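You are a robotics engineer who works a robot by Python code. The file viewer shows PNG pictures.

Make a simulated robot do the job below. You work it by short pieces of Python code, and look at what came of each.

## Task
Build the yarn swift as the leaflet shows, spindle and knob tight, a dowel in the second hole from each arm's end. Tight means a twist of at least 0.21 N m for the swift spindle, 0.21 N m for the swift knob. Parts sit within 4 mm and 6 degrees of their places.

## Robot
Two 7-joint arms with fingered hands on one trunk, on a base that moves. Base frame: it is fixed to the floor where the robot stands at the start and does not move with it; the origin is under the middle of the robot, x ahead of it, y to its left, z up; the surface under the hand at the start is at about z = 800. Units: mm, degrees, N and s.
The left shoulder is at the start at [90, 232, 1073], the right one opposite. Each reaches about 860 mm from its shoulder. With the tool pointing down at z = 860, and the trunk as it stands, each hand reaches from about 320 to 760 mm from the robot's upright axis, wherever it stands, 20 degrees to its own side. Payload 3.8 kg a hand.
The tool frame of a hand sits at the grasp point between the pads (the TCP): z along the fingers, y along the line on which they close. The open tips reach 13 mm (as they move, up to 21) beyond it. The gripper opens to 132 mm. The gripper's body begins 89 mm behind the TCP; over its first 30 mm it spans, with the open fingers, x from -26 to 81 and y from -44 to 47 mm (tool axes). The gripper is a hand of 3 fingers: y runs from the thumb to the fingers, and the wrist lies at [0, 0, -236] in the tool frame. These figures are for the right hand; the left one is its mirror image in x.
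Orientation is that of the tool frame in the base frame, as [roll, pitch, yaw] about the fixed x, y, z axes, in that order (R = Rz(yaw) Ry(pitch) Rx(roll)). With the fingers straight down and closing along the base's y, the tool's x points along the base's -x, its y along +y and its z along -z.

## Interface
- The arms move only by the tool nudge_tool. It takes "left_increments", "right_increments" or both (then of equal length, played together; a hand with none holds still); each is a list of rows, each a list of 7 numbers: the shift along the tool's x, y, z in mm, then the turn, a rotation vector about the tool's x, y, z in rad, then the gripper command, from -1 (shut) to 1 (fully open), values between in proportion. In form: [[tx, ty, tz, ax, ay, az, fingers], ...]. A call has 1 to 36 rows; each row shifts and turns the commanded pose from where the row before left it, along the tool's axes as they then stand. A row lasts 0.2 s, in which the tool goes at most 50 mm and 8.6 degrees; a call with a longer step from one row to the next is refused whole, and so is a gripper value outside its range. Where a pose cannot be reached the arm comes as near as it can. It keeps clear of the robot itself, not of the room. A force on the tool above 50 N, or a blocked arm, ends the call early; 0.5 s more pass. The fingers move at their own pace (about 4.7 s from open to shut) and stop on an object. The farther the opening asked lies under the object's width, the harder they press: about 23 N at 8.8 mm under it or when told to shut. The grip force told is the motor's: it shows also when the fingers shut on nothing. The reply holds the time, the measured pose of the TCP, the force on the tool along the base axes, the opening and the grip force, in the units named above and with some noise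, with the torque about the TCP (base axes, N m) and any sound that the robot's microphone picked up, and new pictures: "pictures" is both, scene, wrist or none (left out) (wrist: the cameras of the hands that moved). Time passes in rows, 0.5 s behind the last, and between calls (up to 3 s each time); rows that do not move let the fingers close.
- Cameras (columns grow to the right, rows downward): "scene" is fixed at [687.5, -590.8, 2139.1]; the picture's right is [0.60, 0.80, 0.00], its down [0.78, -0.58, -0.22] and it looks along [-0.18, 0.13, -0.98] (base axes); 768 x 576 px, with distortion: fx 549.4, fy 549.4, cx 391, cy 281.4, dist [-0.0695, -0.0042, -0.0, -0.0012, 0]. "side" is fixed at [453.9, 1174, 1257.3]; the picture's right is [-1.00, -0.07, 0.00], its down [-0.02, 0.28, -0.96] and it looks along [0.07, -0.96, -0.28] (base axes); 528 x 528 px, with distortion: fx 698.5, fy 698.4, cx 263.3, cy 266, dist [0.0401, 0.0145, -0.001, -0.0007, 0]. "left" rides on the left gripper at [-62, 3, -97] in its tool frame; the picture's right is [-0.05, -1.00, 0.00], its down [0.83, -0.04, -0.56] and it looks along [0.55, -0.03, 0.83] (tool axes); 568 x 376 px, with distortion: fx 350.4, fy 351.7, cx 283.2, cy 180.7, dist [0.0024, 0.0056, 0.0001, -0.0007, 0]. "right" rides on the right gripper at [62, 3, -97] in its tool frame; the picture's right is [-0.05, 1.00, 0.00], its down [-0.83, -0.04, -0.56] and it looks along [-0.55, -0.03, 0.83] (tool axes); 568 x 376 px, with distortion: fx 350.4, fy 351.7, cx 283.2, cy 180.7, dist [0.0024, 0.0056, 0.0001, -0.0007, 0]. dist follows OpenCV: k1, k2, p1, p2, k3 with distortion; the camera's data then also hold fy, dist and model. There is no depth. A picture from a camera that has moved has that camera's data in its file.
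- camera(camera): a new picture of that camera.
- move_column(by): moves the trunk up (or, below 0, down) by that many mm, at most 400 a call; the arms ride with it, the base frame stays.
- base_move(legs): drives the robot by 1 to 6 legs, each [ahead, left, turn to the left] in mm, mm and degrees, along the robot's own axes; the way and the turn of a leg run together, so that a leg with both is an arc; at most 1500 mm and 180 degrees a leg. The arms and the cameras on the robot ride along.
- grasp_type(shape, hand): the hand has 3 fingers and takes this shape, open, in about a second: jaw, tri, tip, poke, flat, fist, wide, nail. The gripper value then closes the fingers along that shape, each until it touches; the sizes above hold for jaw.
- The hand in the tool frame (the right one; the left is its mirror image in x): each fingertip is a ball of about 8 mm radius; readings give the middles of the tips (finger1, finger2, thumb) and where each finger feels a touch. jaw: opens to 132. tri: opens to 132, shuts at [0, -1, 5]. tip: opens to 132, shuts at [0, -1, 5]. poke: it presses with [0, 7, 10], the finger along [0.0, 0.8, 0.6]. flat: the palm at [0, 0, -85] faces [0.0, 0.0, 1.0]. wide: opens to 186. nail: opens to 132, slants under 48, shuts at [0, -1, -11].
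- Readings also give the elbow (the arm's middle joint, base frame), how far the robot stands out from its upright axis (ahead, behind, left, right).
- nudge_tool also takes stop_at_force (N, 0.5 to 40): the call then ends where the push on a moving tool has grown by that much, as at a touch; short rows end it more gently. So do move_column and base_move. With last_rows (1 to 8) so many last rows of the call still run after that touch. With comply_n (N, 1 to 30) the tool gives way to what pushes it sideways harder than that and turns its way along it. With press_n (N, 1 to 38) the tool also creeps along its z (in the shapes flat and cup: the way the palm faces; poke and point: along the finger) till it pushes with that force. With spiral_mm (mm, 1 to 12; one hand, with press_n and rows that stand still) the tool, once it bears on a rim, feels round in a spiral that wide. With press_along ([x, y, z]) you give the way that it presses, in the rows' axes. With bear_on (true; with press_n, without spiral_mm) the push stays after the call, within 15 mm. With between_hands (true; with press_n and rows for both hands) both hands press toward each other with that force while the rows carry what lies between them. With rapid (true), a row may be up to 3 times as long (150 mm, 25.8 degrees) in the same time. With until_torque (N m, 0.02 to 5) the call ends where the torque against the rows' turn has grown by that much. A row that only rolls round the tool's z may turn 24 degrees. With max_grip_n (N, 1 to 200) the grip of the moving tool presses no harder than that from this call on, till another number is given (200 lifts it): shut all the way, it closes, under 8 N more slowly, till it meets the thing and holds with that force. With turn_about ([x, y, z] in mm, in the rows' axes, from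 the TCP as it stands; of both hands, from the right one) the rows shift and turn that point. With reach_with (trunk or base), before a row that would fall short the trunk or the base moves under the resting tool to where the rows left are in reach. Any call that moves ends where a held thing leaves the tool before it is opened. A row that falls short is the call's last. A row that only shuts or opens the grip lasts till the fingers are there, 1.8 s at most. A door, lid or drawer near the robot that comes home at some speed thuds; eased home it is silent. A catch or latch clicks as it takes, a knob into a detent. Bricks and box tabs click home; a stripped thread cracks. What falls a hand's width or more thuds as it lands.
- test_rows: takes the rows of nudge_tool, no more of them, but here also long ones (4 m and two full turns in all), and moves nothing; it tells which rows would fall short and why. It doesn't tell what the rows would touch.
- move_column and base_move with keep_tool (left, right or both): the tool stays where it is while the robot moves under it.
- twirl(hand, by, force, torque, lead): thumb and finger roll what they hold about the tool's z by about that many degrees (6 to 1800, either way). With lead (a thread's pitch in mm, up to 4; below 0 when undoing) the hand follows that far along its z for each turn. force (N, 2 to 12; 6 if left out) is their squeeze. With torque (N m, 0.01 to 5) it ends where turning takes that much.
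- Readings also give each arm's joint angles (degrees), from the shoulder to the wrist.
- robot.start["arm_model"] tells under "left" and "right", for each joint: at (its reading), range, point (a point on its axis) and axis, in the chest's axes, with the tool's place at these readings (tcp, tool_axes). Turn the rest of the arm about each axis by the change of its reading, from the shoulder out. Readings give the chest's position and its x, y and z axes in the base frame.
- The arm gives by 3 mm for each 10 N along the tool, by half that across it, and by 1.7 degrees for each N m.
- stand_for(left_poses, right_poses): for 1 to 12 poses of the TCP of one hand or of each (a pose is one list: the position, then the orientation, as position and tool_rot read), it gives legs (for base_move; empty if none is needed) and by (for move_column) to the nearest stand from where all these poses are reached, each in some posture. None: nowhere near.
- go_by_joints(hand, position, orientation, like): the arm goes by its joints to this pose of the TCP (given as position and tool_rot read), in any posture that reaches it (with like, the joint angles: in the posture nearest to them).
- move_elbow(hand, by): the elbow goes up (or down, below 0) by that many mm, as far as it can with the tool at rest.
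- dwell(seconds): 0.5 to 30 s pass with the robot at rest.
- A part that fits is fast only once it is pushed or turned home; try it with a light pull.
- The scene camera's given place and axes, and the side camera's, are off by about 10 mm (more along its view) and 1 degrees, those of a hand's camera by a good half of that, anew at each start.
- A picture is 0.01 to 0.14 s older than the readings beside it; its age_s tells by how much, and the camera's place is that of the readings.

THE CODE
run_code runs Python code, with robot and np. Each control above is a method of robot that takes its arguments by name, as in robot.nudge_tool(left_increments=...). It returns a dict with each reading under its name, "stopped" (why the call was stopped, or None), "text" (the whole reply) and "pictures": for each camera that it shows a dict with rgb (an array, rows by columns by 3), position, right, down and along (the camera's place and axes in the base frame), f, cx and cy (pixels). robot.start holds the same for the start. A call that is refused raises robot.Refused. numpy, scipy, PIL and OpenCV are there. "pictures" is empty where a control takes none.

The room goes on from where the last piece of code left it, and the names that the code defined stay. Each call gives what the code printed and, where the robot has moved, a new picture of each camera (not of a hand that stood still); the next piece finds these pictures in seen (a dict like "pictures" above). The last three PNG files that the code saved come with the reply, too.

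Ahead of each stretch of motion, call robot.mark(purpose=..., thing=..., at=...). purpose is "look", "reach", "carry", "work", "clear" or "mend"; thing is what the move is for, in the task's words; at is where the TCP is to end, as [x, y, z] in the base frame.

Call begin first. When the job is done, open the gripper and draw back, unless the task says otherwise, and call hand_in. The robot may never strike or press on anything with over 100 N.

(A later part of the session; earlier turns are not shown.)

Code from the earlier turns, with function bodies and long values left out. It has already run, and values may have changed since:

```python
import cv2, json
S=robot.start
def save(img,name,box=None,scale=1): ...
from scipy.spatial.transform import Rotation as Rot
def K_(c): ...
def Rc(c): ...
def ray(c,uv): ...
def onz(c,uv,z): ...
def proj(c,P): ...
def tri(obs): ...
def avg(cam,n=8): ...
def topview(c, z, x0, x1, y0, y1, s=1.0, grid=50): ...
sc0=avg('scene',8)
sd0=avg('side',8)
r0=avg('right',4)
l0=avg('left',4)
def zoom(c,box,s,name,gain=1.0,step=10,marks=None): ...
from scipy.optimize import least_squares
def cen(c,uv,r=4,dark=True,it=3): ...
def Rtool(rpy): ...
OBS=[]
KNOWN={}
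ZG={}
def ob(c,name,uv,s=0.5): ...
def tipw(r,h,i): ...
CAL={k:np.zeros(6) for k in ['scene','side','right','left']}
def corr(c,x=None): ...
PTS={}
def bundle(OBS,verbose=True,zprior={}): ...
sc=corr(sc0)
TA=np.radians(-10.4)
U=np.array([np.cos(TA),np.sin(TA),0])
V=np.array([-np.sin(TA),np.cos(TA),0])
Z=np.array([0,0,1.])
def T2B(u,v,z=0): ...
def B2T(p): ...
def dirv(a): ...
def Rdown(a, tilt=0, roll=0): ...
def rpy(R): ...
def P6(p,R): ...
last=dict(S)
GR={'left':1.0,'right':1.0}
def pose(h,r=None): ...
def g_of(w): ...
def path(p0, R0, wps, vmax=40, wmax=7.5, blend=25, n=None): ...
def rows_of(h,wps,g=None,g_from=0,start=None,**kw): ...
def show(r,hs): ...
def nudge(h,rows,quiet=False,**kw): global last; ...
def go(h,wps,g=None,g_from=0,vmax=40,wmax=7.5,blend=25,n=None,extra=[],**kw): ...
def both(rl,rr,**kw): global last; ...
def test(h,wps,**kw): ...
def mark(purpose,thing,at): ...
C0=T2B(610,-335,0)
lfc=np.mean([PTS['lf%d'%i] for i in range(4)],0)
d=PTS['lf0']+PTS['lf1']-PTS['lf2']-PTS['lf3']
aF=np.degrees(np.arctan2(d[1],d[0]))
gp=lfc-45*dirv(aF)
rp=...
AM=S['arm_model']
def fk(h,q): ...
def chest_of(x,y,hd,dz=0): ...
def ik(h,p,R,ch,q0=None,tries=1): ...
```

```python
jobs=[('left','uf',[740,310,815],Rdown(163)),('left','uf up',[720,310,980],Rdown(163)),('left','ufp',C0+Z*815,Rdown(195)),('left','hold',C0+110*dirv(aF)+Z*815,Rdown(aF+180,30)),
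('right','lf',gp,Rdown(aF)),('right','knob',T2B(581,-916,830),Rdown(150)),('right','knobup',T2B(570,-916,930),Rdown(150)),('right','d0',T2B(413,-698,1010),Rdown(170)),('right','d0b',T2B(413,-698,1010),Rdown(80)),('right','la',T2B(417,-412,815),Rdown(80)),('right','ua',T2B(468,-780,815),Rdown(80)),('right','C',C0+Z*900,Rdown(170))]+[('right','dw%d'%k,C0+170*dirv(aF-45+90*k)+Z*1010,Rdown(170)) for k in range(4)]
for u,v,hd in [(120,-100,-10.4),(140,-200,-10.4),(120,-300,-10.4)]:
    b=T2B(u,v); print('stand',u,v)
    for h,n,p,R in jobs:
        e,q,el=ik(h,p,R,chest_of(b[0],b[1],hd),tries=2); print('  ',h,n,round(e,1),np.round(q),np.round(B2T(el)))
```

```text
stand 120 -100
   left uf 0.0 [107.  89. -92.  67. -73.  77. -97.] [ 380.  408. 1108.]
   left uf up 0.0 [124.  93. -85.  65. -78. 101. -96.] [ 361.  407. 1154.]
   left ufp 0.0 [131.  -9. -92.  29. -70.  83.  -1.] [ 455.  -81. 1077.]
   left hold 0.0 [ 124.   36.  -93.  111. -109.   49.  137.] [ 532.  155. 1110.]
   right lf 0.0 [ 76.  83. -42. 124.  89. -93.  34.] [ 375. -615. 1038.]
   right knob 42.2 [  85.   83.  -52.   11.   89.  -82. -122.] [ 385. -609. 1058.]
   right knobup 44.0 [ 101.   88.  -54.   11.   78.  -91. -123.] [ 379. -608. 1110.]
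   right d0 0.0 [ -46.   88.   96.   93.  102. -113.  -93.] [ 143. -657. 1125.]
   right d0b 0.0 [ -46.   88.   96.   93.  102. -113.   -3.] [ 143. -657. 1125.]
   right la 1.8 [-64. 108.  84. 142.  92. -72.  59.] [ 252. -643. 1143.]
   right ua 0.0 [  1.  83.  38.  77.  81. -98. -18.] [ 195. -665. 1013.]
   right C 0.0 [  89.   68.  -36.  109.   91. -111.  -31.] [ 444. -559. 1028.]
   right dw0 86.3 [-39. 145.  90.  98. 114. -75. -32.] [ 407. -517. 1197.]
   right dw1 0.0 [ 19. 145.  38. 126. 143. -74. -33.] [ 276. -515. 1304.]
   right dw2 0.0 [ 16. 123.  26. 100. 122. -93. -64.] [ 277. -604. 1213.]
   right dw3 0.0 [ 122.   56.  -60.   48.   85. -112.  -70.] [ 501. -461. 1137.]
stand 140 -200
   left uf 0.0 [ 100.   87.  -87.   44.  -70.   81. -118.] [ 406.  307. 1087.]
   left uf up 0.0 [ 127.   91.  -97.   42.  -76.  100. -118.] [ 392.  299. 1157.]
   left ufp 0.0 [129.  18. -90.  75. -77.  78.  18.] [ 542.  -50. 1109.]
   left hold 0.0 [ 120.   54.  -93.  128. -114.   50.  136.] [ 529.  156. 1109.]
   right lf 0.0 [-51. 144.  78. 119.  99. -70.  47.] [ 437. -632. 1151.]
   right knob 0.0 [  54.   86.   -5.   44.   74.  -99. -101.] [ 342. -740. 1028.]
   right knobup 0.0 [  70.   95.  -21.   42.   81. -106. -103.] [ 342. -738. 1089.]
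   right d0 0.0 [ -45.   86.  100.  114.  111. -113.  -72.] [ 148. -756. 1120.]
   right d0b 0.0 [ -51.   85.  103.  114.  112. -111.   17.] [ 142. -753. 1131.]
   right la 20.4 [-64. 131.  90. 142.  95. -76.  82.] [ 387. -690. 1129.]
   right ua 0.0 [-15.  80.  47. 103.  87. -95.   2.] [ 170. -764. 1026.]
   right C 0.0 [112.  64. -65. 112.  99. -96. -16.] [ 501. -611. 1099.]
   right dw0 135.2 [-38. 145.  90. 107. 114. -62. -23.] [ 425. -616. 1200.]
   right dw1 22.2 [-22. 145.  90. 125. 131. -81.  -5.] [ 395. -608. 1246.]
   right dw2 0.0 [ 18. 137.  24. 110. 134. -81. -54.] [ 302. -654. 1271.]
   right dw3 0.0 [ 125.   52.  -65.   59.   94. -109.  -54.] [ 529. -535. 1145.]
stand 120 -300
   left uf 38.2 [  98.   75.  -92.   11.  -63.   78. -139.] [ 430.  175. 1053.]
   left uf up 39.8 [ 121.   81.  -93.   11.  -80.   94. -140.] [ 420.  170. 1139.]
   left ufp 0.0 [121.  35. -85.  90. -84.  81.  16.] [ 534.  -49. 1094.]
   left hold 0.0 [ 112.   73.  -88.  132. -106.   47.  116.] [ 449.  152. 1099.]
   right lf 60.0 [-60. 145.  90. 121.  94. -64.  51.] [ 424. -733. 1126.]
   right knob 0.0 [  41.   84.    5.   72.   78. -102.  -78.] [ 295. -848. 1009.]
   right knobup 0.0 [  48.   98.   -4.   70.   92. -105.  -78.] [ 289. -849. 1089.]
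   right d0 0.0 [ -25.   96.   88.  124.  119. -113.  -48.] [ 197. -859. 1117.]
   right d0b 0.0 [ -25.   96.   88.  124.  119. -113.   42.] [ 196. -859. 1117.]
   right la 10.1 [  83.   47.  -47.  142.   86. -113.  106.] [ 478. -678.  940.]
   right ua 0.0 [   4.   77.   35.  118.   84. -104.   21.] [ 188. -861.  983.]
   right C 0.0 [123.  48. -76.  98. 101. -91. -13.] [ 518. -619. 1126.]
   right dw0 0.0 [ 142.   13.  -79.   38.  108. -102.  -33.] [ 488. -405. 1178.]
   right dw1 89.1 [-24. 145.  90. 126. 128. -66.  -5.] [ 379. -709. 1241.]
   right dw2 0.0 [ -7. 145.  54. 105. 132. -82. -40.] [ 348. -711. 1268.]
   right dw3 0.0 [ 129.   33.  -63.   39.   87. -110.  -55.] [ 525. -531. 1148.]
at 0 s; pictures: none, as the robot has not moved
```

```python
QR=[105,85,-65,100,95,-95,0]
for u,v,hd in [(90,-60,-10.4),(100,-270,-10.4),(140,-200,-10.4)]:
    b=T2B(u,v); print('stand',u,v)
    for h,n,p,R in jobs:
        e,q,el=ik(h,p,R,chest_of(b[0],b[1],hd),q0=QR if h=='right' else None,tries=2); print('  ',h,n,round(e,1),np.round(q),np.round(B2T(el)))
print(ik('right',gp+Z*90,Rdown(aF),chest_of(0,0,0),q0=QR),ik('right',gp+Z*90,Rdown(aF),chest_of(0,0,0)))
```

```text
stand 90 -60
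   left uf 0.0 [106.  83. -88.  64. -75.  80. -93.] [ 377.  431. 1098.]
   left uf up 0.0 [121.  87. -79.  63. -80. 102. -92.] [ 361.  430. 1148.]
   left ufp 27.1 [131. -18. -91.  11. -72.  81.  -9.] [ 390.  -74. 1059.]
   left hold 0.0 [ 125.   30.  -92.   99. -104.   48.  130.] [ 503.  158. 1103.]
   right lf 0.0 [ 90.  90. -62. 116.  94. -83.  24.] [ 336. -579. 1086.]
   right knob 74.8 [  89.   84.  -85.   11.  117.  -72. -122.] [ 356. -569. 1055.]
   right knobup 75.9 [ 105.   88.  -84.   11.  103.  -81. -123.] [ 352. -567. 1106.]
   right d0 0.0 [ 112.  127.  -74.   84.  106. -105. -105.] [ 144. -600. 1160.]
   right d0b 0.0 [ 113.  127.  -75.   84.  105. -106.  -15.] [ 144. -601. 1159.]
   right la 0.0 [ 86. 116. -68. 141.  96. -69.  48.] [ 212. -602. 1157.]
   right ua 0.0 [ 76. 110. -79.  62. 121. -72. -32.] [ 237. -607. 1129.]
   right C 0.0 [102.  78. -58. 102.  97. -98. -42.] [ 394. -537. 1090.]
   right dw0 0.0 [ 124.   50.  -62.   74.   97. -110.  -35.] [ 483. -386. 1141.]
   right dw1 0.0 [ 109.   82.  -39.  128.  120. -111.  -10.] [ 377. -544. 1128.]
   right dw2 0.0 [ 118.  102.  -69.   96.  107. -106.  -66.] [ 284. -587. 1155.]
   right dw3 0.3 [ 129.   43.  -60.   11.   72. -108.  -94.] [ 488. -344. 1160.]
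stand 100 -270
   left uf 33.2 [ 100.   73.  -91.   11.  -65.   80. -136.] [ 422.  193. 1053.]
   left uf up 34.5 [ 122.   78.  -92.   11.  -81.   95. -137.] [ 412.  189. 1140.]
   left ufp 0.0 [124.  29. -88.  80. -81.  80.  12.] [ 513.  -56. 1099.]
   left hold 0.0 [ 114.   67.  -89.  126. -105.   47.  117.] [ 453.  153. 1098.]
   right lf 0.0 [107.  58. -72. 115.  90. -88.  55.] [ 475. -662. 1063.]
   right knob 0.0 [ 82.  98. -65.  60. 105. -83. -86.] [ 304. -807. 1096.]
   right knobup 0.0 [ 94. 101. -63.  59. 100. -97. -87.] [ 296. -805. 1125.]
   right d0 0.0 [ 122.  127.  -68.  124.  118. -106.  -61.] [ 153. -813. 1153.]
   right d0b 0.0 [ 121.  127.  -68.  124.  118. -105.   29.] [ 153. -812. 1154.]
   right la 6.6 [  78.   54.  -41.  142.   86. -113.   98.] [ 434. -686.  939.]
   right ua 0.0 [ 79. 122. -73. 113. 107. -64.  11.] [ 196. -807. 1173.]
   right C 0.0 [121.  51. -74.  97. 100. -93. -18.] [ 493. -610. 1117.]
   right dw0 0.0 [ 140.   16.  -78.   39.  106. -102.  -35.] [ 478. -396. 1175.]
   right dw1 0.0 [ 127.   43.  -54.  114.  113. -107.   15.] [ 500. -557. 1149.]
   right dw2 0.0 [ 112.   76.  -49.  109.  109. -112.  -25.] [ 414. -731. 1126.]
   right dw3 0.0 [ 131.   31.  -66.   28.   86. -108.  -64.] [ 503. -488. 1154.]
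stand 140 -200
   left uf 0.0 [ 100.   87.  -87.   44.  -70.   81. -118.] [ 406.  307. 1087.]
   left uf up 0.0 [ 127.   91.  -97.   42.  -76.  100. -118.] [ 392.  299. 1157.]
   left ufp 0.0 [129.  18. -90.  75. -77.  78.  18.] [ 542.  -50. 1109.]
   left hold 0.0 [ 120.   54.  -93.  128. -114.   50.  136.] [ 529.  156. 1109.]
   right lf 0.0 [ 97.  71. -64. 128.  90. -90.  53.] [ 465. -659. 1054.]
   right knob 0.0 [  71.   97.  -53.   45.  104.  -86. -101.] [ 339. -740. 1081.]
   right knobup 0.0 [  84.  100.  -51.   43.   96. -100. -102.] [ 337. -737. 1114.]
   right d0 0.0 [ 124.  138.  -73.  119.  114. -109.  -77.] [ 136. -734. 1139.]
   right d0b 0.0 [ 126.  137.  -74.  119.  114. -110.   13.] [ 138. -735. 1135.]
   right la 41.6 [  64.   64.  -26.  142.   94. -113.   85.] [ 411. -680.  939.]
   right ua 0.0 [ 74. 128. -78. 107. 114. -59.  -6.] [ 211. -727. 1195.]
   right C 0.0 [113.  64. -66. 112.  99. -96. -16.] [ 500. -611. 1101.]
   right dw0 0.0 [ 131.   34.  -66.   72.  101. -106.  -20.] [ 542. -432. 1159.]
   right dw1 0.0 [ 121.   51.  -44.  129.  120. -110.   22.] [ 529. -544. 1132.]
   right dw2 0.0 [ 111.   93.  -51.  117.  115. -108.  -34.] [ 375. -713. 1144.]
   right dw3 0.0 [ 124.   51.  -64.   59.   93. -110.  -54.] [ 530. -535. 1143.]
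(np.float64(1.706755100074546e-05), array([ 92.19, 103.37, -58.84,  97.02, 103.55, -91.26,   4.03]), array([ 183.64, -537.31, 1129.97])) (np.float64(2.89549883172043e-05), array([ 63.1 ,  96.82, -21.8 ,  95.52,  97.47, -99.95,   5.54]), array([ 190.01, -542.67, 1088.19]))
at 0 s; pictures: none, as the robot has not moved
```

```python
def drive(u,v,hd,**kw):
    global last
    x,y,h=last['robot x, y, heading']; d=T2B(u,v)-np.array([x,y,0]); t=hd-h
    e=Rot.from_euler('z',-(h+t/2),degrees=True).apply(d)
    r=robot.base_move(legs=[[float(e[0]),float(e[1]),float(t)]],**kw); last=r; show(r,['left','right']); print(r['robot x, y, heading'],r['chest position'],r['stands out']); return r
mark('reach','lower foot of the yarn swift',gp)
r=drive(90,-70,-10.4)
```

```text
t 1.9 stopped: None
  left [ 507.6 -171.1 1129.2] xang 169.7 zdir [-0.  -0.2] F [0.6, 0.3, -1.4] T [-0.03, -0.01, 0.02] w 131.8 gf 0.1 
    tips [[-11.6, 73.6, 4.5], [11.9, 73.6, 4.4], [0.2, -75.6, 4.0]] q [145.7, 40.3, -65.8, 79.1, -62.4, 112.2, -10.1] elb [483.1, 98.5, 1239.2]
  right [ 355.8 -510.8 1007. ] xang 169.6 zdir [0. 0.] F [-0.1, -0.3, -0.2] T [-0.01, 0.0, 0.03] w 131.9 gf 0.1 
    tips [[12.5, 74.5, 5.3], [-12.9, 73.4, 5.0], [-0.6, -74.7, 4.3]] q [31.0, 102.7, 31.4, 119.3, 117.0, -112.0, -43.7] elb [121.4, -648.7, 1121.1]
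[74.6, -79.9, -10.2] [122.5, -89.8, 1056.4] [527.0, 280.0, 322.0, 619.0]
at 2 s; pictures: scene, right, left, side
```

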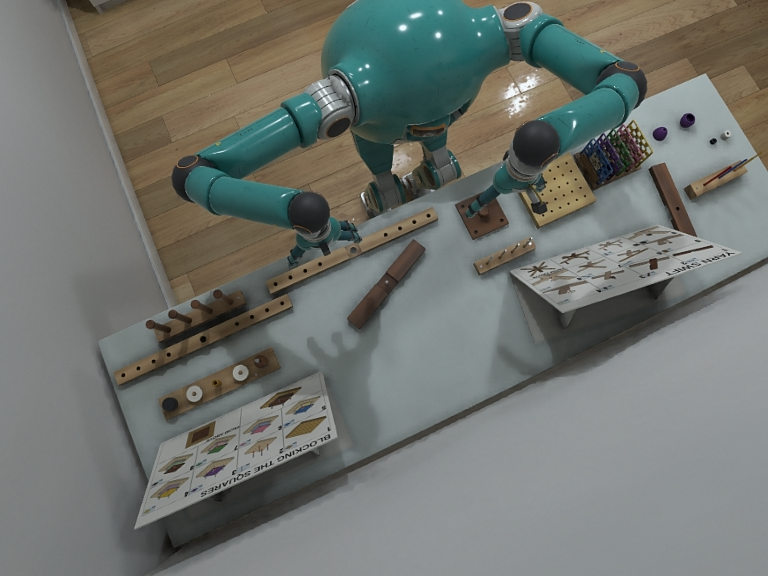

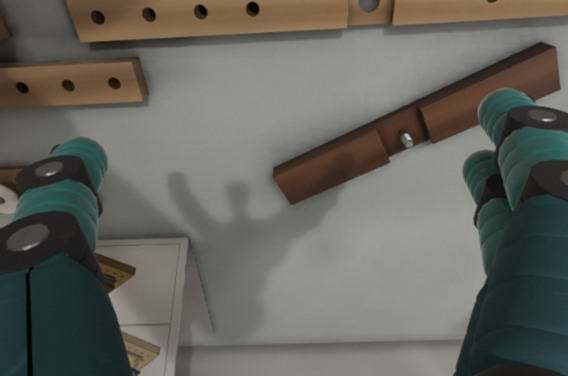

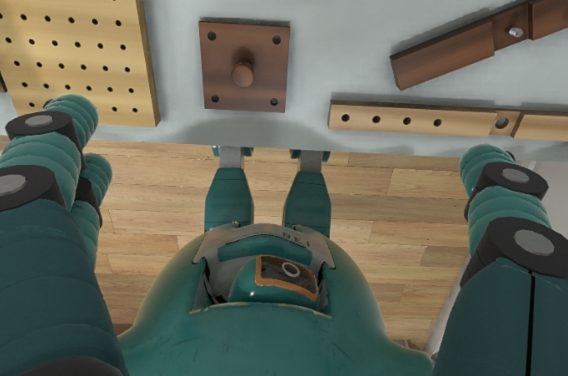

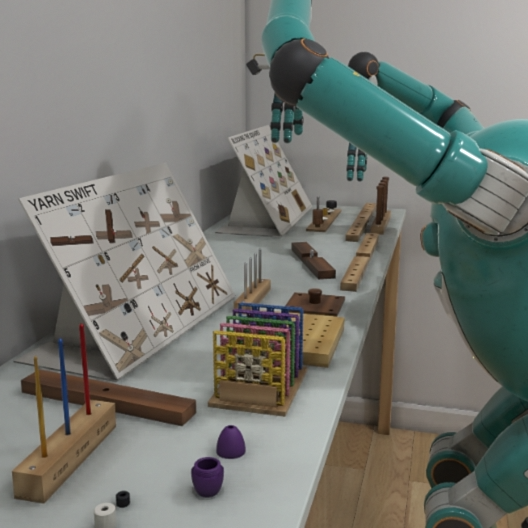

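```python
def avg(cam,n=6,pr=False):
    cs=[robot.camera(camera=cam)['pictures'][cam] for i in range(n)]
    c=dict(cs[-1]); c['f32']=np.mean([k['rgb'].astype(float) for k in cs],0); c['rgb']=np.clip(c['f32']+.5,0,255).astype(np.uint8); c['cam']=cam
    for k in ['position','right','down','along']:
        c[k]=np.mean([q[k] for q in cs],0)
        if pr: print(k,np.round(c[k],4).tolist(),np.round(np.std([q[k] for q in cs],0),4).tolist())
    return c
print(robot.camera(camera='right')['text'])
r1=avg('right',8,True); l1=avg('left',8,True)
for c in (r1,l1):
    for n in PTS:
        if n[:2] in('la','ua','pb'):
            uv=proj(corr(c),PTS[n])[0]
            if 8<uv[0]<560 and 7<uv[1]<368: print(c['cam'],n,uv,cen(c,uv,10 if c is r1 else 6.5)-uv)
mk=[p for n,p in PTS.items() if n[:2] in('la','ua','pb','lf','pl','st')]
zoom(r1,(0,0,568,260),2.6,'a.png',1.3,20,proj(corr(r1),mk))
zoom(l1,(0,0,568,160),2.6,'b.png',1.3,20,proj(corr(l1),mk))
```

```text
taken
position [296.9, -496.0, 1105.1] [0.0, 0.0, 0.0]
right [0.232, 0.9727, -0.0002] [0.0, 0.0, 0.0]
down [0.809, -0.1929, 0.5553] [0.0, 0.0, 0.0]
along [0.54, -0.129, -0.8317] [0.0, 0.0, 0.0]
position [570.1, -179.1, 1225.9] [0.0, 0.0, 0.0]
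right [-0.1287, -0.9917, 0.0008] [0.0, 0.0, 0.0]
down [-0.8248, 0.1074, 0.5553] [0.0, 0.0, 0.0]
along [-0.5508, 0.0709, -0.8317] [0.0, 0.0, 0.0]
right la5 [201.98   8.37] [-1.65  3.03]
right la6 [150.26  11.24] [-1.64  2.92]
right la7 [99.59 14.05] [-2.16  2.86]
right ua0 [115.79  80.18] [-2.    2.54]
right ua1 [69.69 82.39] [-1.96  2.58]
right ua2 [23.73 84.94] [-2.01  2.52]
left la0 [346.4  117.16] [-1.45  0.28]
left la1 [377.34 118.72] [-1.51  0.25]
left la2 [408.12 120.22] [-1.65  0.28]
left la3 [438.67 121.7 ] [-1.67  0.4 ]
left pb0 [135.21 109.55] [-0.81  0.1 ]
left pb1 [114.86 108.35] [-0.77  0.3 ]
left pb2 [ 94.35 107.39] [-5.73  3.91]
left pb3 [ 73.74 106.36] [5.34 1.04]
left pb4 [ 52.65 105.04] [-4.07  5.24]
left pb5 [ 31.67 104.15] [-0.39  0.09]
Traceback (most recent call last):
  File "code12", line 17, in <module>
    zoom(r1,(0,0,568,260),2.6,'a.png',1.3,20,proj(corr(r1),mk))
    ~~~~^^^^^^^^^^^^^^^^^^^^^^^^^^^^^^^^^^^^^^^^^^^^^^^^^^^^^^^
  File "code3", line 16, in zoom
    cv2.drawMarker(im,(int(round((u-x0)*s)),int(round((v-y0)*s))),(255,0,255),cv2.MARKER_CROSS,7,1)
    ~~~~~~~~~~~~~~^^^^^^^^^^^^^^^^^^^^^^^^^^^^^^^^^^^^^^^^^^^^^^^^^^^^^^^^^^^^^^^^^^^^^^^^^^^^^^^^^
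cv2.error: OpenCV(4.12.0) :-1: error: (-5:Bad argument) in function 'drawMarker'
> Overload resolution failed:
>  - Can't parse 'position'. Sequence item with index 0 has a wrong type
>  - Can't parse 'position'. Sequence item with index 0 has a wrong type
at 2 s; pictures: none, as the robot has not moved
```

```python
_zoom=zoom
def zoom(c,box,s,name,gain=1.0,step=10,marks=None):
    if marks is not None: marks=[m for m in marks if np.all(np.abs(m)<2000)]
    return _zoom(c,box,s,name,gain,step,marks)
for c,ns,rr in ((r1,['la5','la6','la7','ua0','ua1','ua2'],10),(l1,['la0','la1','la2','la3','pb0','pb1','pb5','pla','plb','plc','pld'],6.5)):
    for n in ns: ob(c,n,cen(c,proj(corr(c),PTS[n])[0],rr),0.4 if n[:2]!='pl' else 1)
d=PTS['uf1']-PTS['uf2']; aU=np.degrees(np.arctan2(d[1],d[0])); print(aU)
ufc=PTS['ufc'].copy()
rl=rows_of('left',[([690,290,1070],Rdown(aU)),([ufc[0],ufc[1],950],Rdown(aU))],g=g_of(64),blend=80,vmax=46)
rr=rows_of('right',[(gp+Z*70,Rdown(aF))],g=g_of(64),n=len(rl))
t=robot.test_rows(left_increments=rl,right_increments=rr)['text']; print(t,len(rl),len(rr))
if t.startswith('every'):
    mark('reach','lower foot (right hand) and upper foot (left hand)',gp)
    r=both(rl,rr)
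    r2=avg('right');l2=avg('left');sd2=avg('side')
    zoom(sd2,(0,100,400,430),3.5,'a.png',1.4,20)
```

```text
162.45338414524457
every row is in reach
left fingertips at the last pose, as now bent (base frame): [[775.0, 377.0, 947.0], [752.0, 384.0, 947.0], [718.0, 239.0, 947.0]]
right fingertips at the last pose, as now bent (base frame): [[542.0, -435.0, 882.0], [548.0, -458.0, 882.0], [401.0, -486.0, 883.0]] 16 16
t 5.5 stopped: None
  left [740.2 308.6 951.9] xang 162.2 zdir [-0.2 -0. ] F [-0.3, 0.8, -0.7] T [0.0, -0.01, 0.01] w 63.4 gf 0.0 
    tips [[-13.0, 40.2, 4.6], [11.3, 40.4, 5.2], [-0.2, -41.0, 4.2]] q [122.3, 83.4, -88.4, 57.1, -76.4, 96.6, -96.8] elb [447.8, 339.5, 1148.8]
  right [ 473.9 -467.6  888.1] xang 105.3 zdir [-0.2 -0.1] F [-0.3, 1.8, 0.3] T [-0.01, -0.02, -0.02] w 63.4 gf 0.0 
    tips [[11.8, 40.3, 4.9], [-12.1, 40.4, 4.4], [0.4, -41.3, 4.5]] q [-11.1, 136.9, 33.7, 108.3, 122.0, -65.8, 11.8] elb [215.0, -567.3, 1235.8]
  | left joints allow a turn about the tool's z of: [70.0, -270.0]
  | right joints allow a turn about the tool's z of: [170.0, -190.0]
at 5 s; pictures: scene, right, left, side, a.png
```

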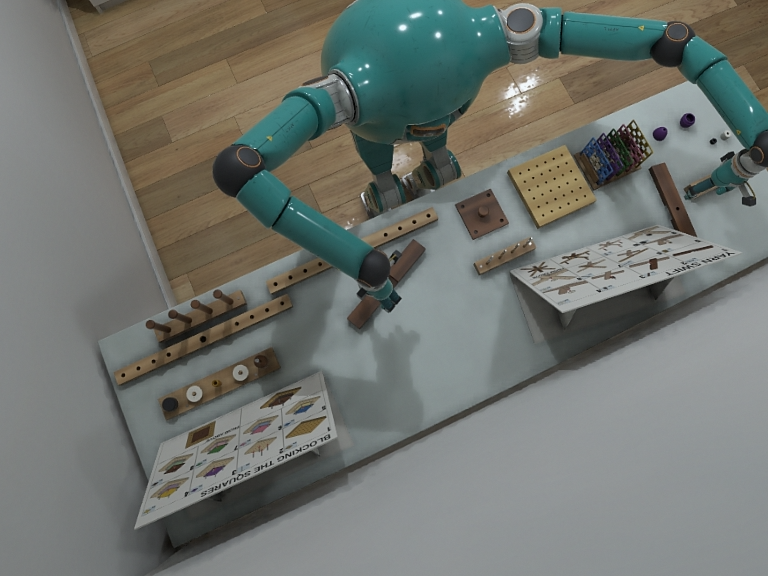

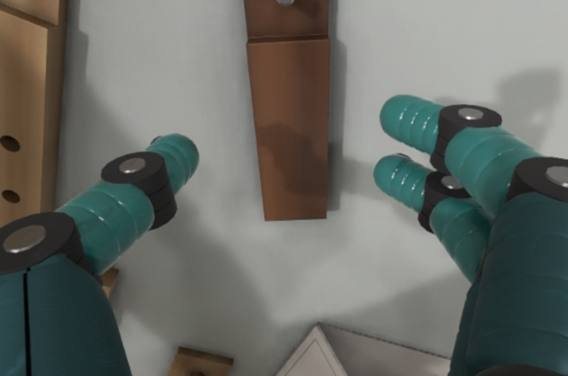

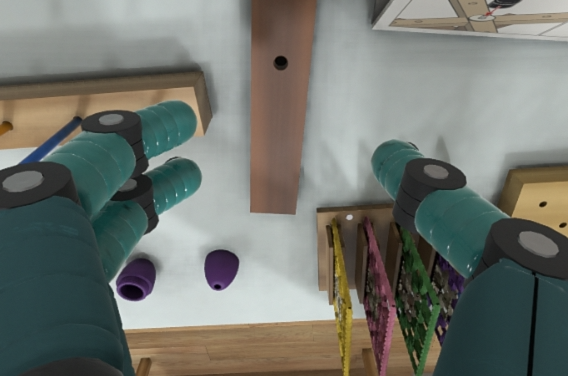

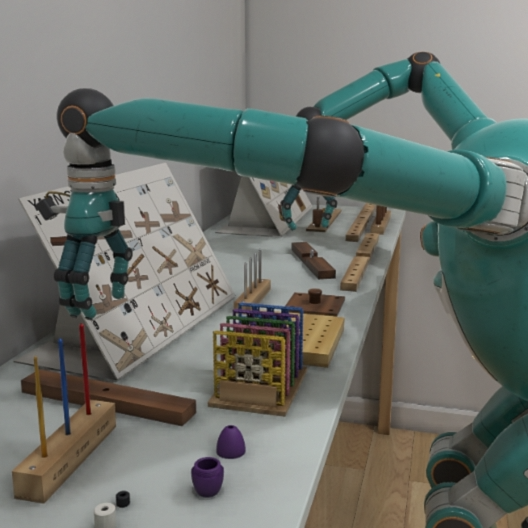

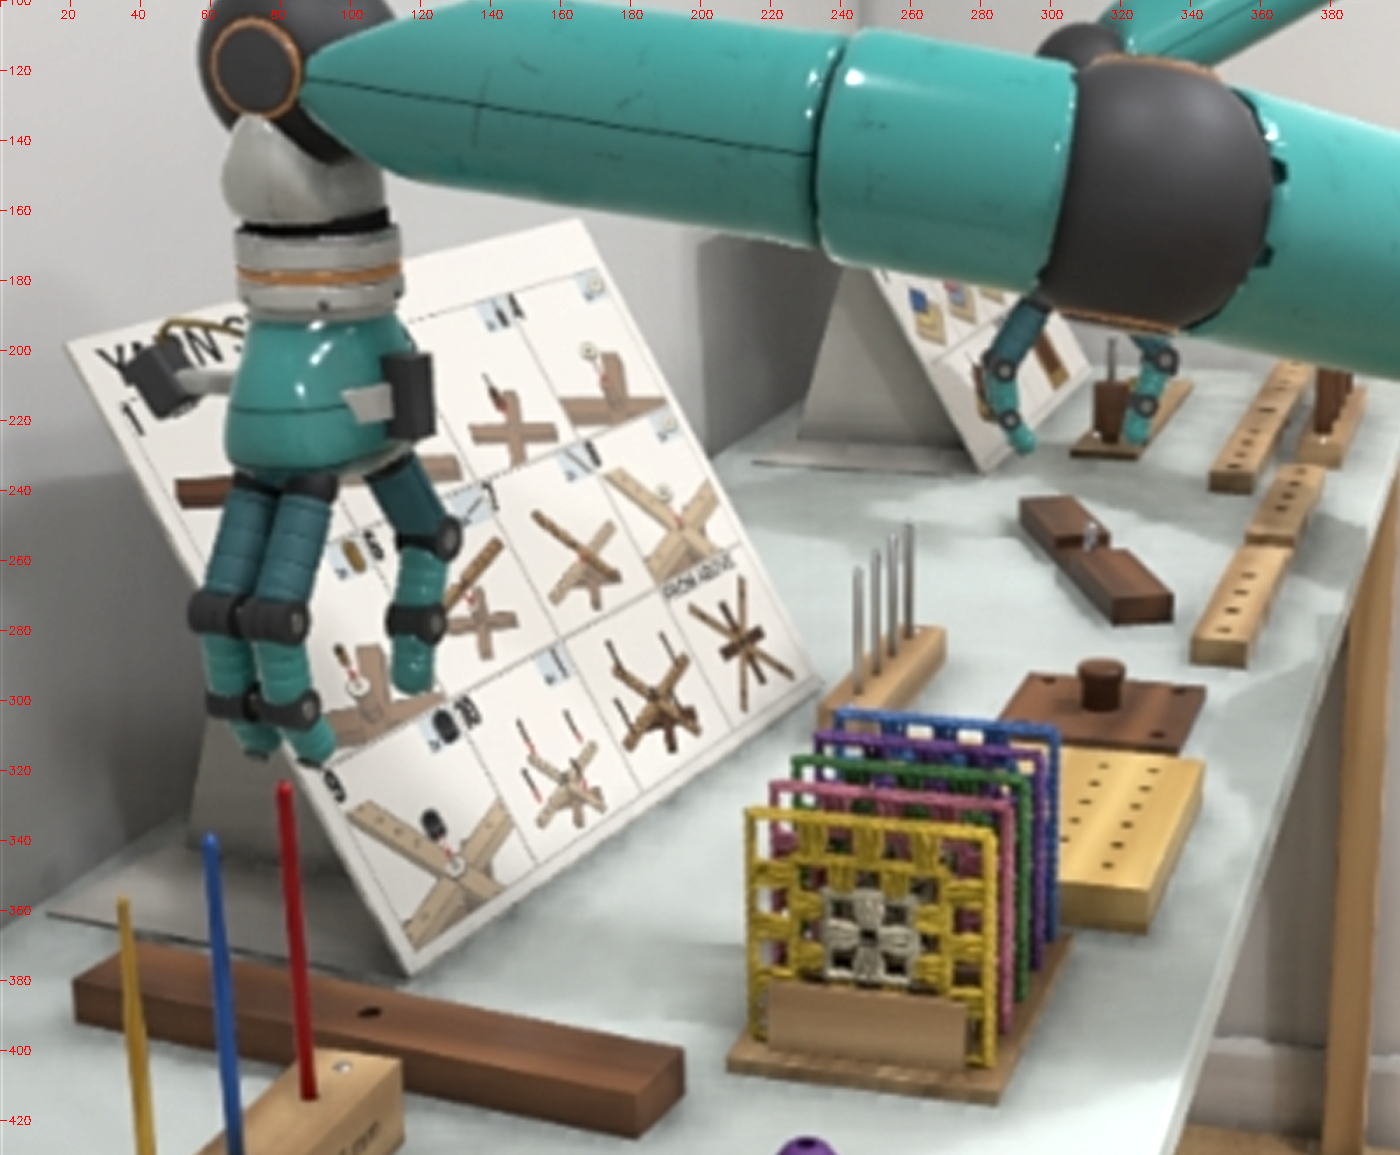

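```python
def orth(R): U_,_,Vt=np.linalg.svd(R); return U_@Vt
MNT={}
for h in ('left','right'):
    p,R=pose(h,S); c=S['pictures'][h]; MNT[h]=(R.T@(c['position']-p),R.T@orth(Rc(c).T)); print(h,MNT[h][0],np.round(MNT[h][1].T,4).tolist())
def tool_of(c):
    t,Q=MNT[c['cam']]; R=orth(Rc(c).T)@Q.T; return np.array(c['position'])-R@t,R
def desc(p,R): return '%s xang %.2f zdir %s'%(np.round(p,1),np.degrees(np.arctan2(R[1,0],R[0,0])),np.round(np.degrees(R[:2,2]),2))
for c in (r0,l0,r1,l1,r2,l2): print(c['cam'],desc(*tool_of(c)))
for h in ('right','left'):
    c=dict(seen[h]);c['cam']=h; print(h,desc(*tool_of(c)),desc(*tool_of(avg(h,1))))
mk=[p for n,p in PTS.items()]
zoom(r2,(0,0,420,376),3.2,'a.png',1.3,20,proj(corr(r2),mk))
zoom(l2,(140,0,568,260),3.4,'b.png',1.3,20,proj(corr(l2),mk))
zoom(sd2,(270,170,350,260),12,'c.png',1.5,10,proj(corr(sd2),[tipw(last,'right',i) for i in range(3)]))
```

```text
left [-62.8    2.09 -97.  ] [[-0.0513, -0.9987, -0.0019], [0.8319, -0.0416, -0.5534], [0.5526, -0.0299, 0.8329]]
right [ 61.02   5.31 -98.11] [[-0.0538, 0.9986, -0.0005], [-0.8309, -0.045, -0.5546], [-0.5539, -0.0294, 0.8321]]
right [ 349.8 -371.7 1005.9] xang -179.90 zdir [0.1 0. ]
left [ 439.2   -9.3 1130.2] xang -179.90 zdir [-0. -0.]
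right [ 356.  -512.2 1007. ] xang 169.67 zdir [ 0.03 -0.05]
left [ 507.7 -169.8 1129. ] xang 169.67 zdir [-0.12  0.08]
right [ 473.1 -465.9  888.1] xang 105.43 zdir [-0.1  -0.23]
left [740.  308.4 951.5] xang 162.36 zdir [-0.33  0.25]
right [ 473.1 -465.9  888.1] xang 105.43 zdir [-0.1  -0.23] [ 473.1 -465.9  888.1] xang 105.43 zdir [-0.1  -0.23]
left [740.  308.4 951.5] xang 162.36 zdir [-0.33  0.25] [740.  308.4 951.5] xang 162.36 zdir [-0.33  0.25]
at 5 s; pictures: a.png, b.png, c.png
```

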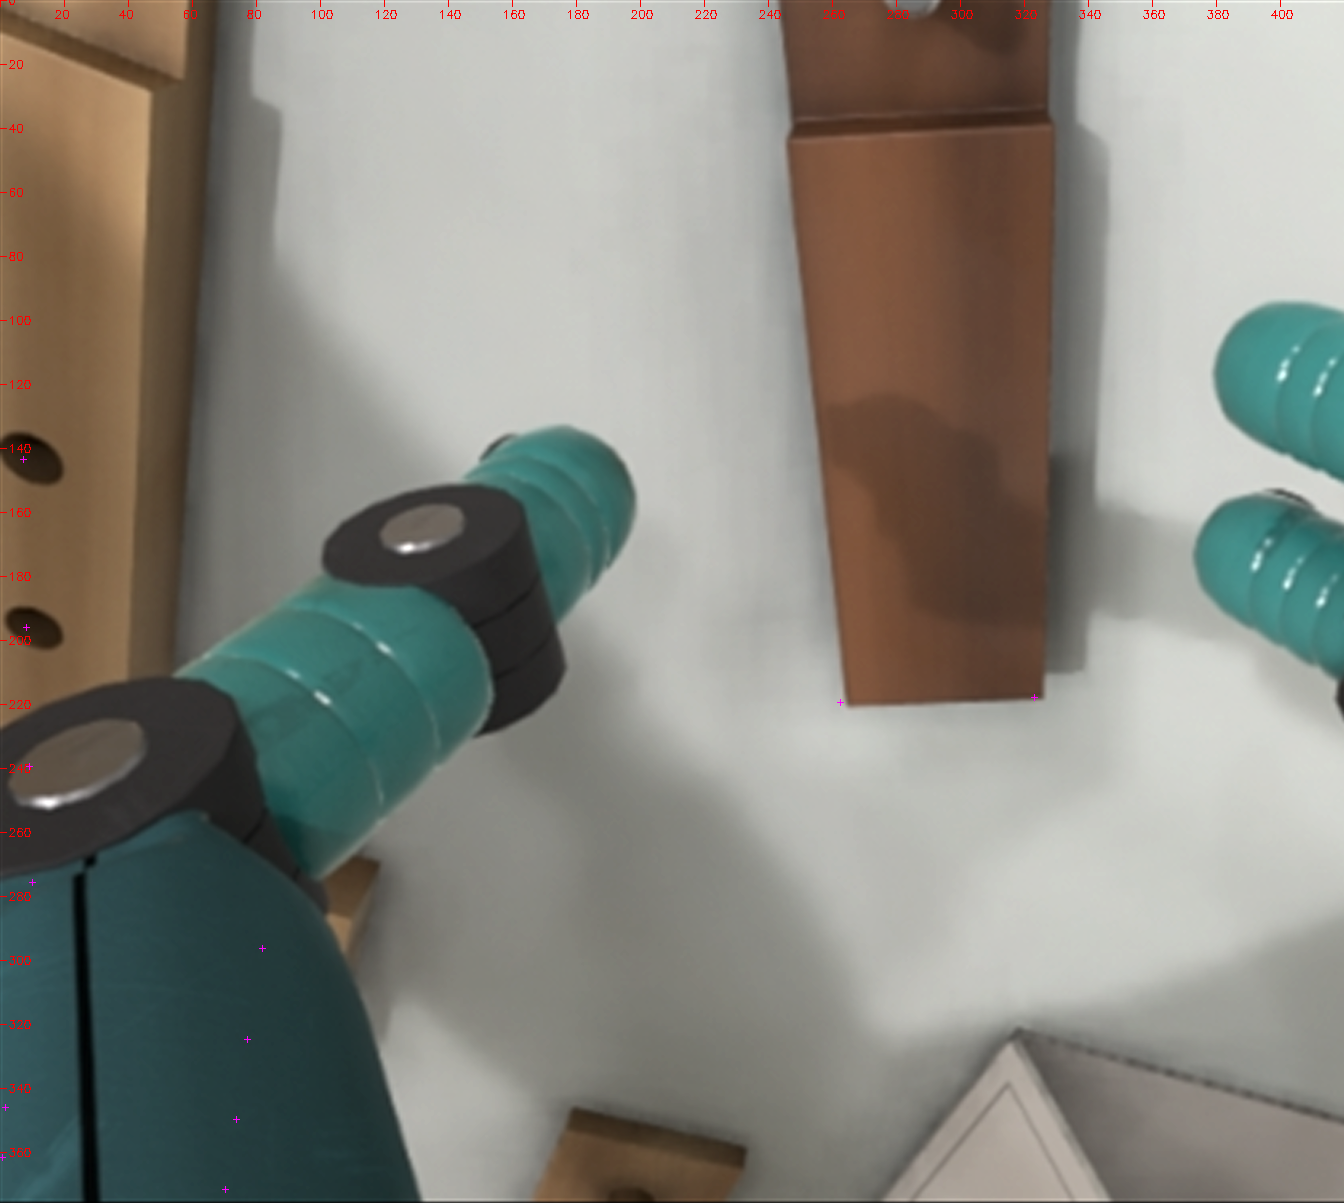

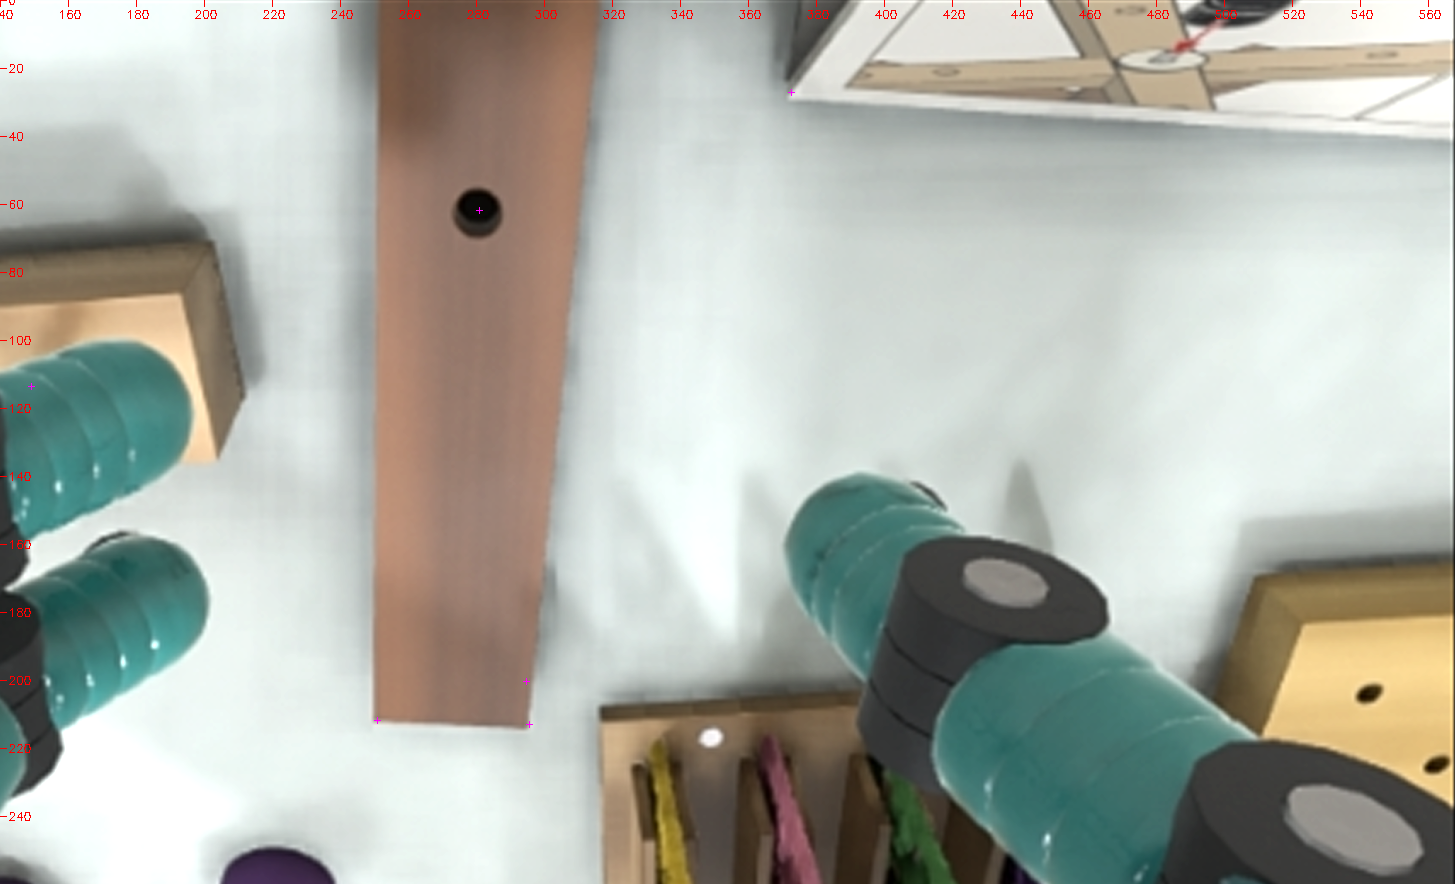

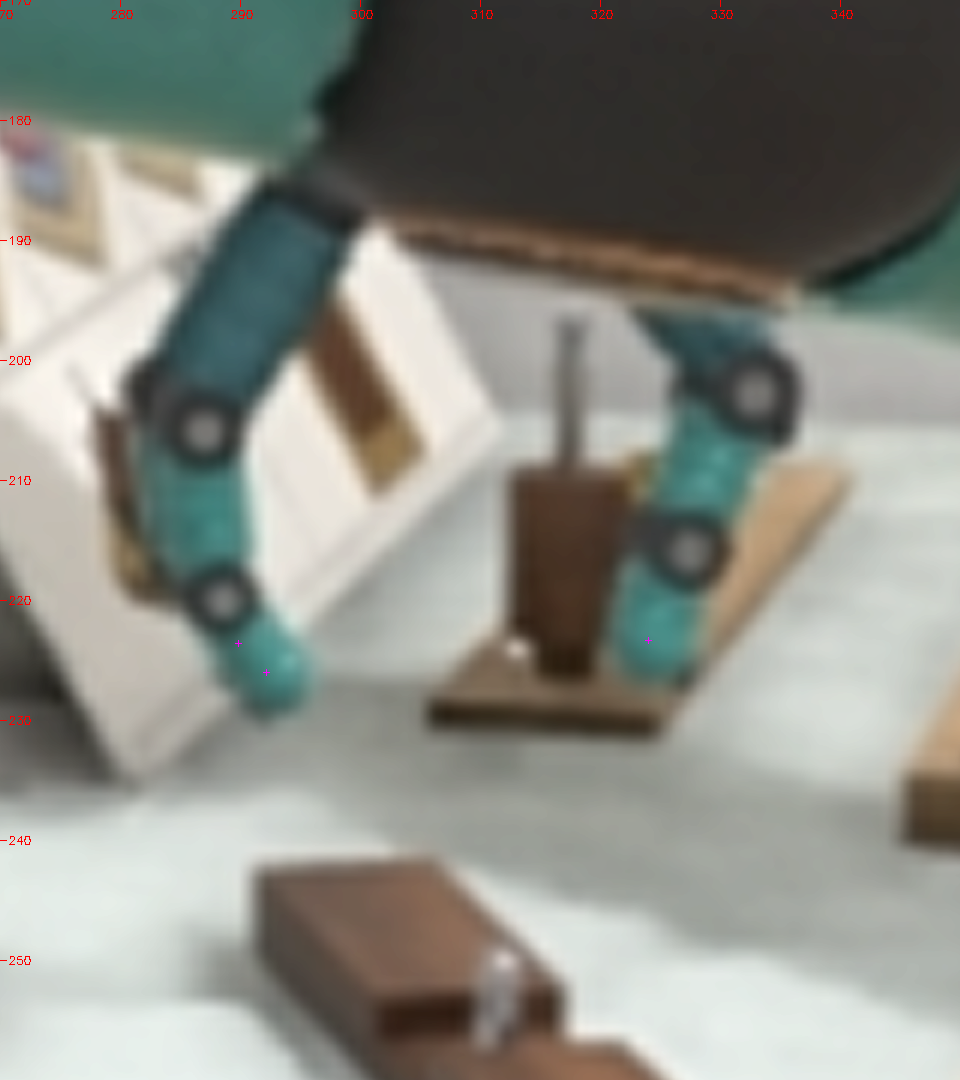

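```python
from scipy.sparse import lil_matrix
tl=np.radians(33.7); Rz3=Rot.from_euler('z',3,degrees=True).as_matrix()
Qr=Rz3@np.array([[0,1,0],[-np.cos(tl),0,-np.sin(tl)],[-np.sin(tl),0,np.cos(tl)]]).T
Mx=np.diag([-1.,1,1])
MNT={'right':(np.array([61.9,3.25,-97.2]),Qr),'left':(np.array([-61.9,3.25,-97.2]),Mx@Qr@Mx)}
print(np.round(MNT['left'][1].T,4).tolist())
def intool(c):
    d=dict(c); t,Q=MNT[c['cam']]; d['position']=t; d['right'],d['down'],d['along']=Q.T; d['tool']=True; d.pop('dl',None); return d
def corr(c,x=None,dl=None):
    if x is None: x=CAL[c['cam']]
    if dl is None: dl=c.get('dl')
    R=orth(Rc(c).T); p=np.array(c['position'],float)
    if dl is not None:
        tp=p-R@MNT[c['cam']][1].T@MNT[c['cam']][0]; D=cv2.Rodrigues(np.radians(dl[3:]))[0]; p=tp+dl[:3]+D@(p-tp); R=D@R
    R2=R@cv2.Rodrigues(np.radians(x[3:]))[0]
    d=dict(c); d['position']=p+R@x[:3]; d['right'],d['down'],d['along']=R2.T; d.pop('dl',None); return d
XYG={}; DIST=[]
def bundle(OBS,names_pr=None,zprior={}):
    names=sorted({o[1] for o in OBS}); gs=sorted({ZG[n] for n in names if n in ZG}); cams=list(CAL); P0=[]
    for n in names:
        o=[(corr(c),uv) for c,m,uv,s in OBS if m==n]
        P0.append(KNOWN[n][0] if n in KNOWN else PTS[n] if n in PTS else tri(o)[0] if len(o)>1 else onz(o[0][0],o[0][1],815))
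    idx={n:i for i,n in enumerate(names)}; pics={}
    for c,m,uv,s in OBS: pics.setdefault(id(c),[c,[],[],[]]); p=pics[id(c)]; p[1].append(idx[m]);p[2].append(uv);p[3].append(s)
    hp=[k for k,v in pics.items() if v[0]['cam'] in MNT and not v[0].get('tool')]
    a=24; b=a+3*len(names); e_=b+len(gs)
    x0=np.concatenate([np.concatenate([CAL[k] for k in cams]),np.ravel(P0),[np.mean([P0[idx[n]][2] for n in names if ZG.get(n)==g]) for g in gs],np.zeros(6*len(hp))])
    def f(x,det=False):
        cal={k:x[6*i:6*i+6] for i,k in enumerate(cams)}; P=x[a:b].reshape(-1,3); z=x[b:e_]; dl=x[e_:].reshape(-1,6); res=[];D=[]
        for k,(c,ii,uv,s) in pics.items():
            e=proj(corr(c,cal[c['cam']],dl[hp.index(k)] if k in hp else None),P[ii])-np.array(uv); res.append((e/np.array(s)[:,None]).ravel())
            if det: D+=[(c['cam'],names[i],np.round(ee,1).tolist()) for i,ee,ss in zip(ii,e,s) if np.abs(ee).max()>2*ss]
        for k in cams: res.append(cal[k]/(np.array([7,7,12,.7,.7,.7]) if k in('scene','side') else np.array([4,4,8,.4,.4,.4])))
        res.append((dl/np.array([.9,.9,.9,.12,.12,.12])).ravel())
        res.append([(P[idx[n],2]-z[gs.index(ZG[n])])/0.2 for n in names if n in ZG])
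        for n in names:
            if n in KNOWN: res.append((P[idx[n]]-KNOWN[n][0])/KNOWN[n][1])
            if n in XYG and XYG[n] in idx: res.append((P[idx[n],:2]-P[idx[XYG[n]],:2])/0.3)
        for n,m,d,s in DIST: res.append([(np.linalg.norm(P[idx[n]]-P[idx[m]])-d)/s])
        for g,(zz,s) in zprior.items(): res.append([(z[gs.index(g)]-zz)/s])
        return D if det else np.concatenate(res)
    so=least_squares(f,x0,loss='soft_l1',f_scale=2,x_scale='jac',max_nfev=25); x=so.x
    sd=np.sqrt(np.diag(np.linalg.pinv(so.jac.T@so.jac)))
    for i,k in enumerate(cams): CAL[k]=x[6*i:6*i+6]; print(k,np.round(CAL[k],2),np.round(sd[6*i:6*i+6],2))
    for n in names: PTS[n]=x[a+3*idx[n]:a+3+3*idx[n]]
    for i,k in enumerate(hp): pics[k][0]['dl']=x[e_+6*i:e_+6*i+6]
    print('dl',np.round(x[e_:].reshape(-1,6),2)[-6:])
    print('cost',round(so.cost,1),dict(zip(gs,np.round(x[b:e_],1).tolist())),f(x,True))
    for n in names_pr or []: print(n,np.round(PTS[n],1),np.round(sd[a+3*idx[n]:a+3+3*idx[n]],1))
r2t=intool(r2);l2t=intool(l2)
for c,h,uvs in ((r2t,'right',[(404,117.5),(395,174.6),(175.2,156.2)]),(l2t,'left',[(172.5,123),(180,177.5),(394,161)])):
    sx=1 if h=='right' else -1
    for i,(uv,p) in enumerate(zip(uvs,[(12*sx,40.3,4.8),(-12*sx,40.3,4.8),(0,-41.1,4.3)])):
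        KNOWN[f'T{h}{i}']=(np.array(p,float),0.5); ob(c,f'T{h}{i}',uv,1.2)
ob(r2,'lf3',(264.6,220.6),0.5);ob(r2,'lf2',(326.3,218.4),0.5);ob(r2,'la4',(9.6,143.3),0.7);ob(r2,'la5',(10.7,196.3),0.6)
ob(r2,'lfn0',(246,43.5),0.6);ob(r2,'lfn1',(329.3,38.8),0.6);ZG['lfn0']=ZG['lfn1']='foot'
ob(r0,'lfn0',(211,151),1);ob(r0,'lfn1',(227,185.5),1)
ob(l2,'ufc',(280.5,62.7),0.4);ob(l2,'uf1',(250,212),0.5);ob(l2,'uf0',(295.4,214.2),0.5);ob(l2,'lBL',(371.5,29),1.5)
DIST+=[('la0','la7',420,1.0),('ua0','ua7',420,1.0)]
bundle(OBS,['ufc','uf0','uf1','lf0','lf1','lf2','lf3','lfn0','lfn1','stud','la0','la7','ua0','ua7','sp_top','knob'])
for h in MNT: print(corr(intool(r2 if h=='right' else l2))['position'])
```

```text
[[-0.0523, -0.9986, 0.0], [0.8308, -0.0435, -0.5548], [0.5541, -0.029, 0.832]]
scene [ 8.09 -6.91 -5.06 -0.99  0.18 -1.3 ] [3.56 5.55 1.71 0.23 0.14 0.09]
side [-0.95  3.25 -2.4   0.32 -0.18 -0.04] [2.1  1.42 2.53 0.07 0.09 0.15]
right [-1.34  5.34 -7.87  0.04 -0.15 -0.23] [0.62 0.68 0.85 0.23 0.17 0.14]
left [ -0.87   3.76 -11.55  -0.09   0.06  -0.2 ] [0.59 0.64 0.9  0.18 0.15 0.13]
dl [[ 0.51 -0.71  0.4  -0.06 -0.05 -0.02]
 [-0.37  0.21 -0.21  0.04  0.03  0.  ]
 [-0.66  0.3  -0.48  0.05  0.04 -0.01]
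 [ 0.19 -0.6   0.28 -0.06 -0.01  0.04]
 [-0.68  0.15 -0.5   0.02  0.01  0.02]
 [ 0.29  0.63 -0.26  0.03 -0.03 -0.01]]
cost 27.5 {'arm': 819.3, 'dow': 930.0, 'foot': 820.5, 'pb': 825.0, 'pl': 809.3, 'table': 801.8} [('right', 'lfn0', [-0.2, 2.1])]
ufc [741.  310.4 820.5] [1.  1.1 0.9]
uf0 [611.7 331.  820.5] [1.2 1.1 0.9]
uf1 [623.5 369.  820.5] [1.3 1.2 0.9]
lf0 [ 410.4 -303.2  820.5] [0.8 0.9 0.9]
lf1 [ 448.6 -292.4  820.5] [1.  0.9 0.9]
lf2 [ 517.7 -542.4  820.5] [0.9 0.9 0.9]
lf3 [ 479.3 -552.8  820.5] [0.9 0.9 0.9]
lfn0 [ 450.1 -447.5  820.5] [0.8 0.7 0.9]
lfn1 [ 488.2 -436.8  820.5] [0.8 0.7 0.9]
stud [ 463.8 -422.7  834.5] [1.2 1.2 1.7]
la0 [ 382.1 -235.3  819.3] [0.7 0.7 0.8]
la7 [ 307.  -648.1  819.3] [0.9 0.9 0.8]
ua0 [ 356.5 -661.   819.3] [1.  0.9 0.8]
ua7 [  281.2 -1073.4   819.3] [1.6 1.4 0.8]
sp_top [ 452.8 -774.1  898.6] [1.5 1.5 2.3]
knob [  408.7 -1009.6   840.2] [1.7 1.9 2. ]
[  61.9     1.91 -106.71]
[ -65.13    4.29 -108.89]
at 5 s; pictures: none, as the robot has not moved
```

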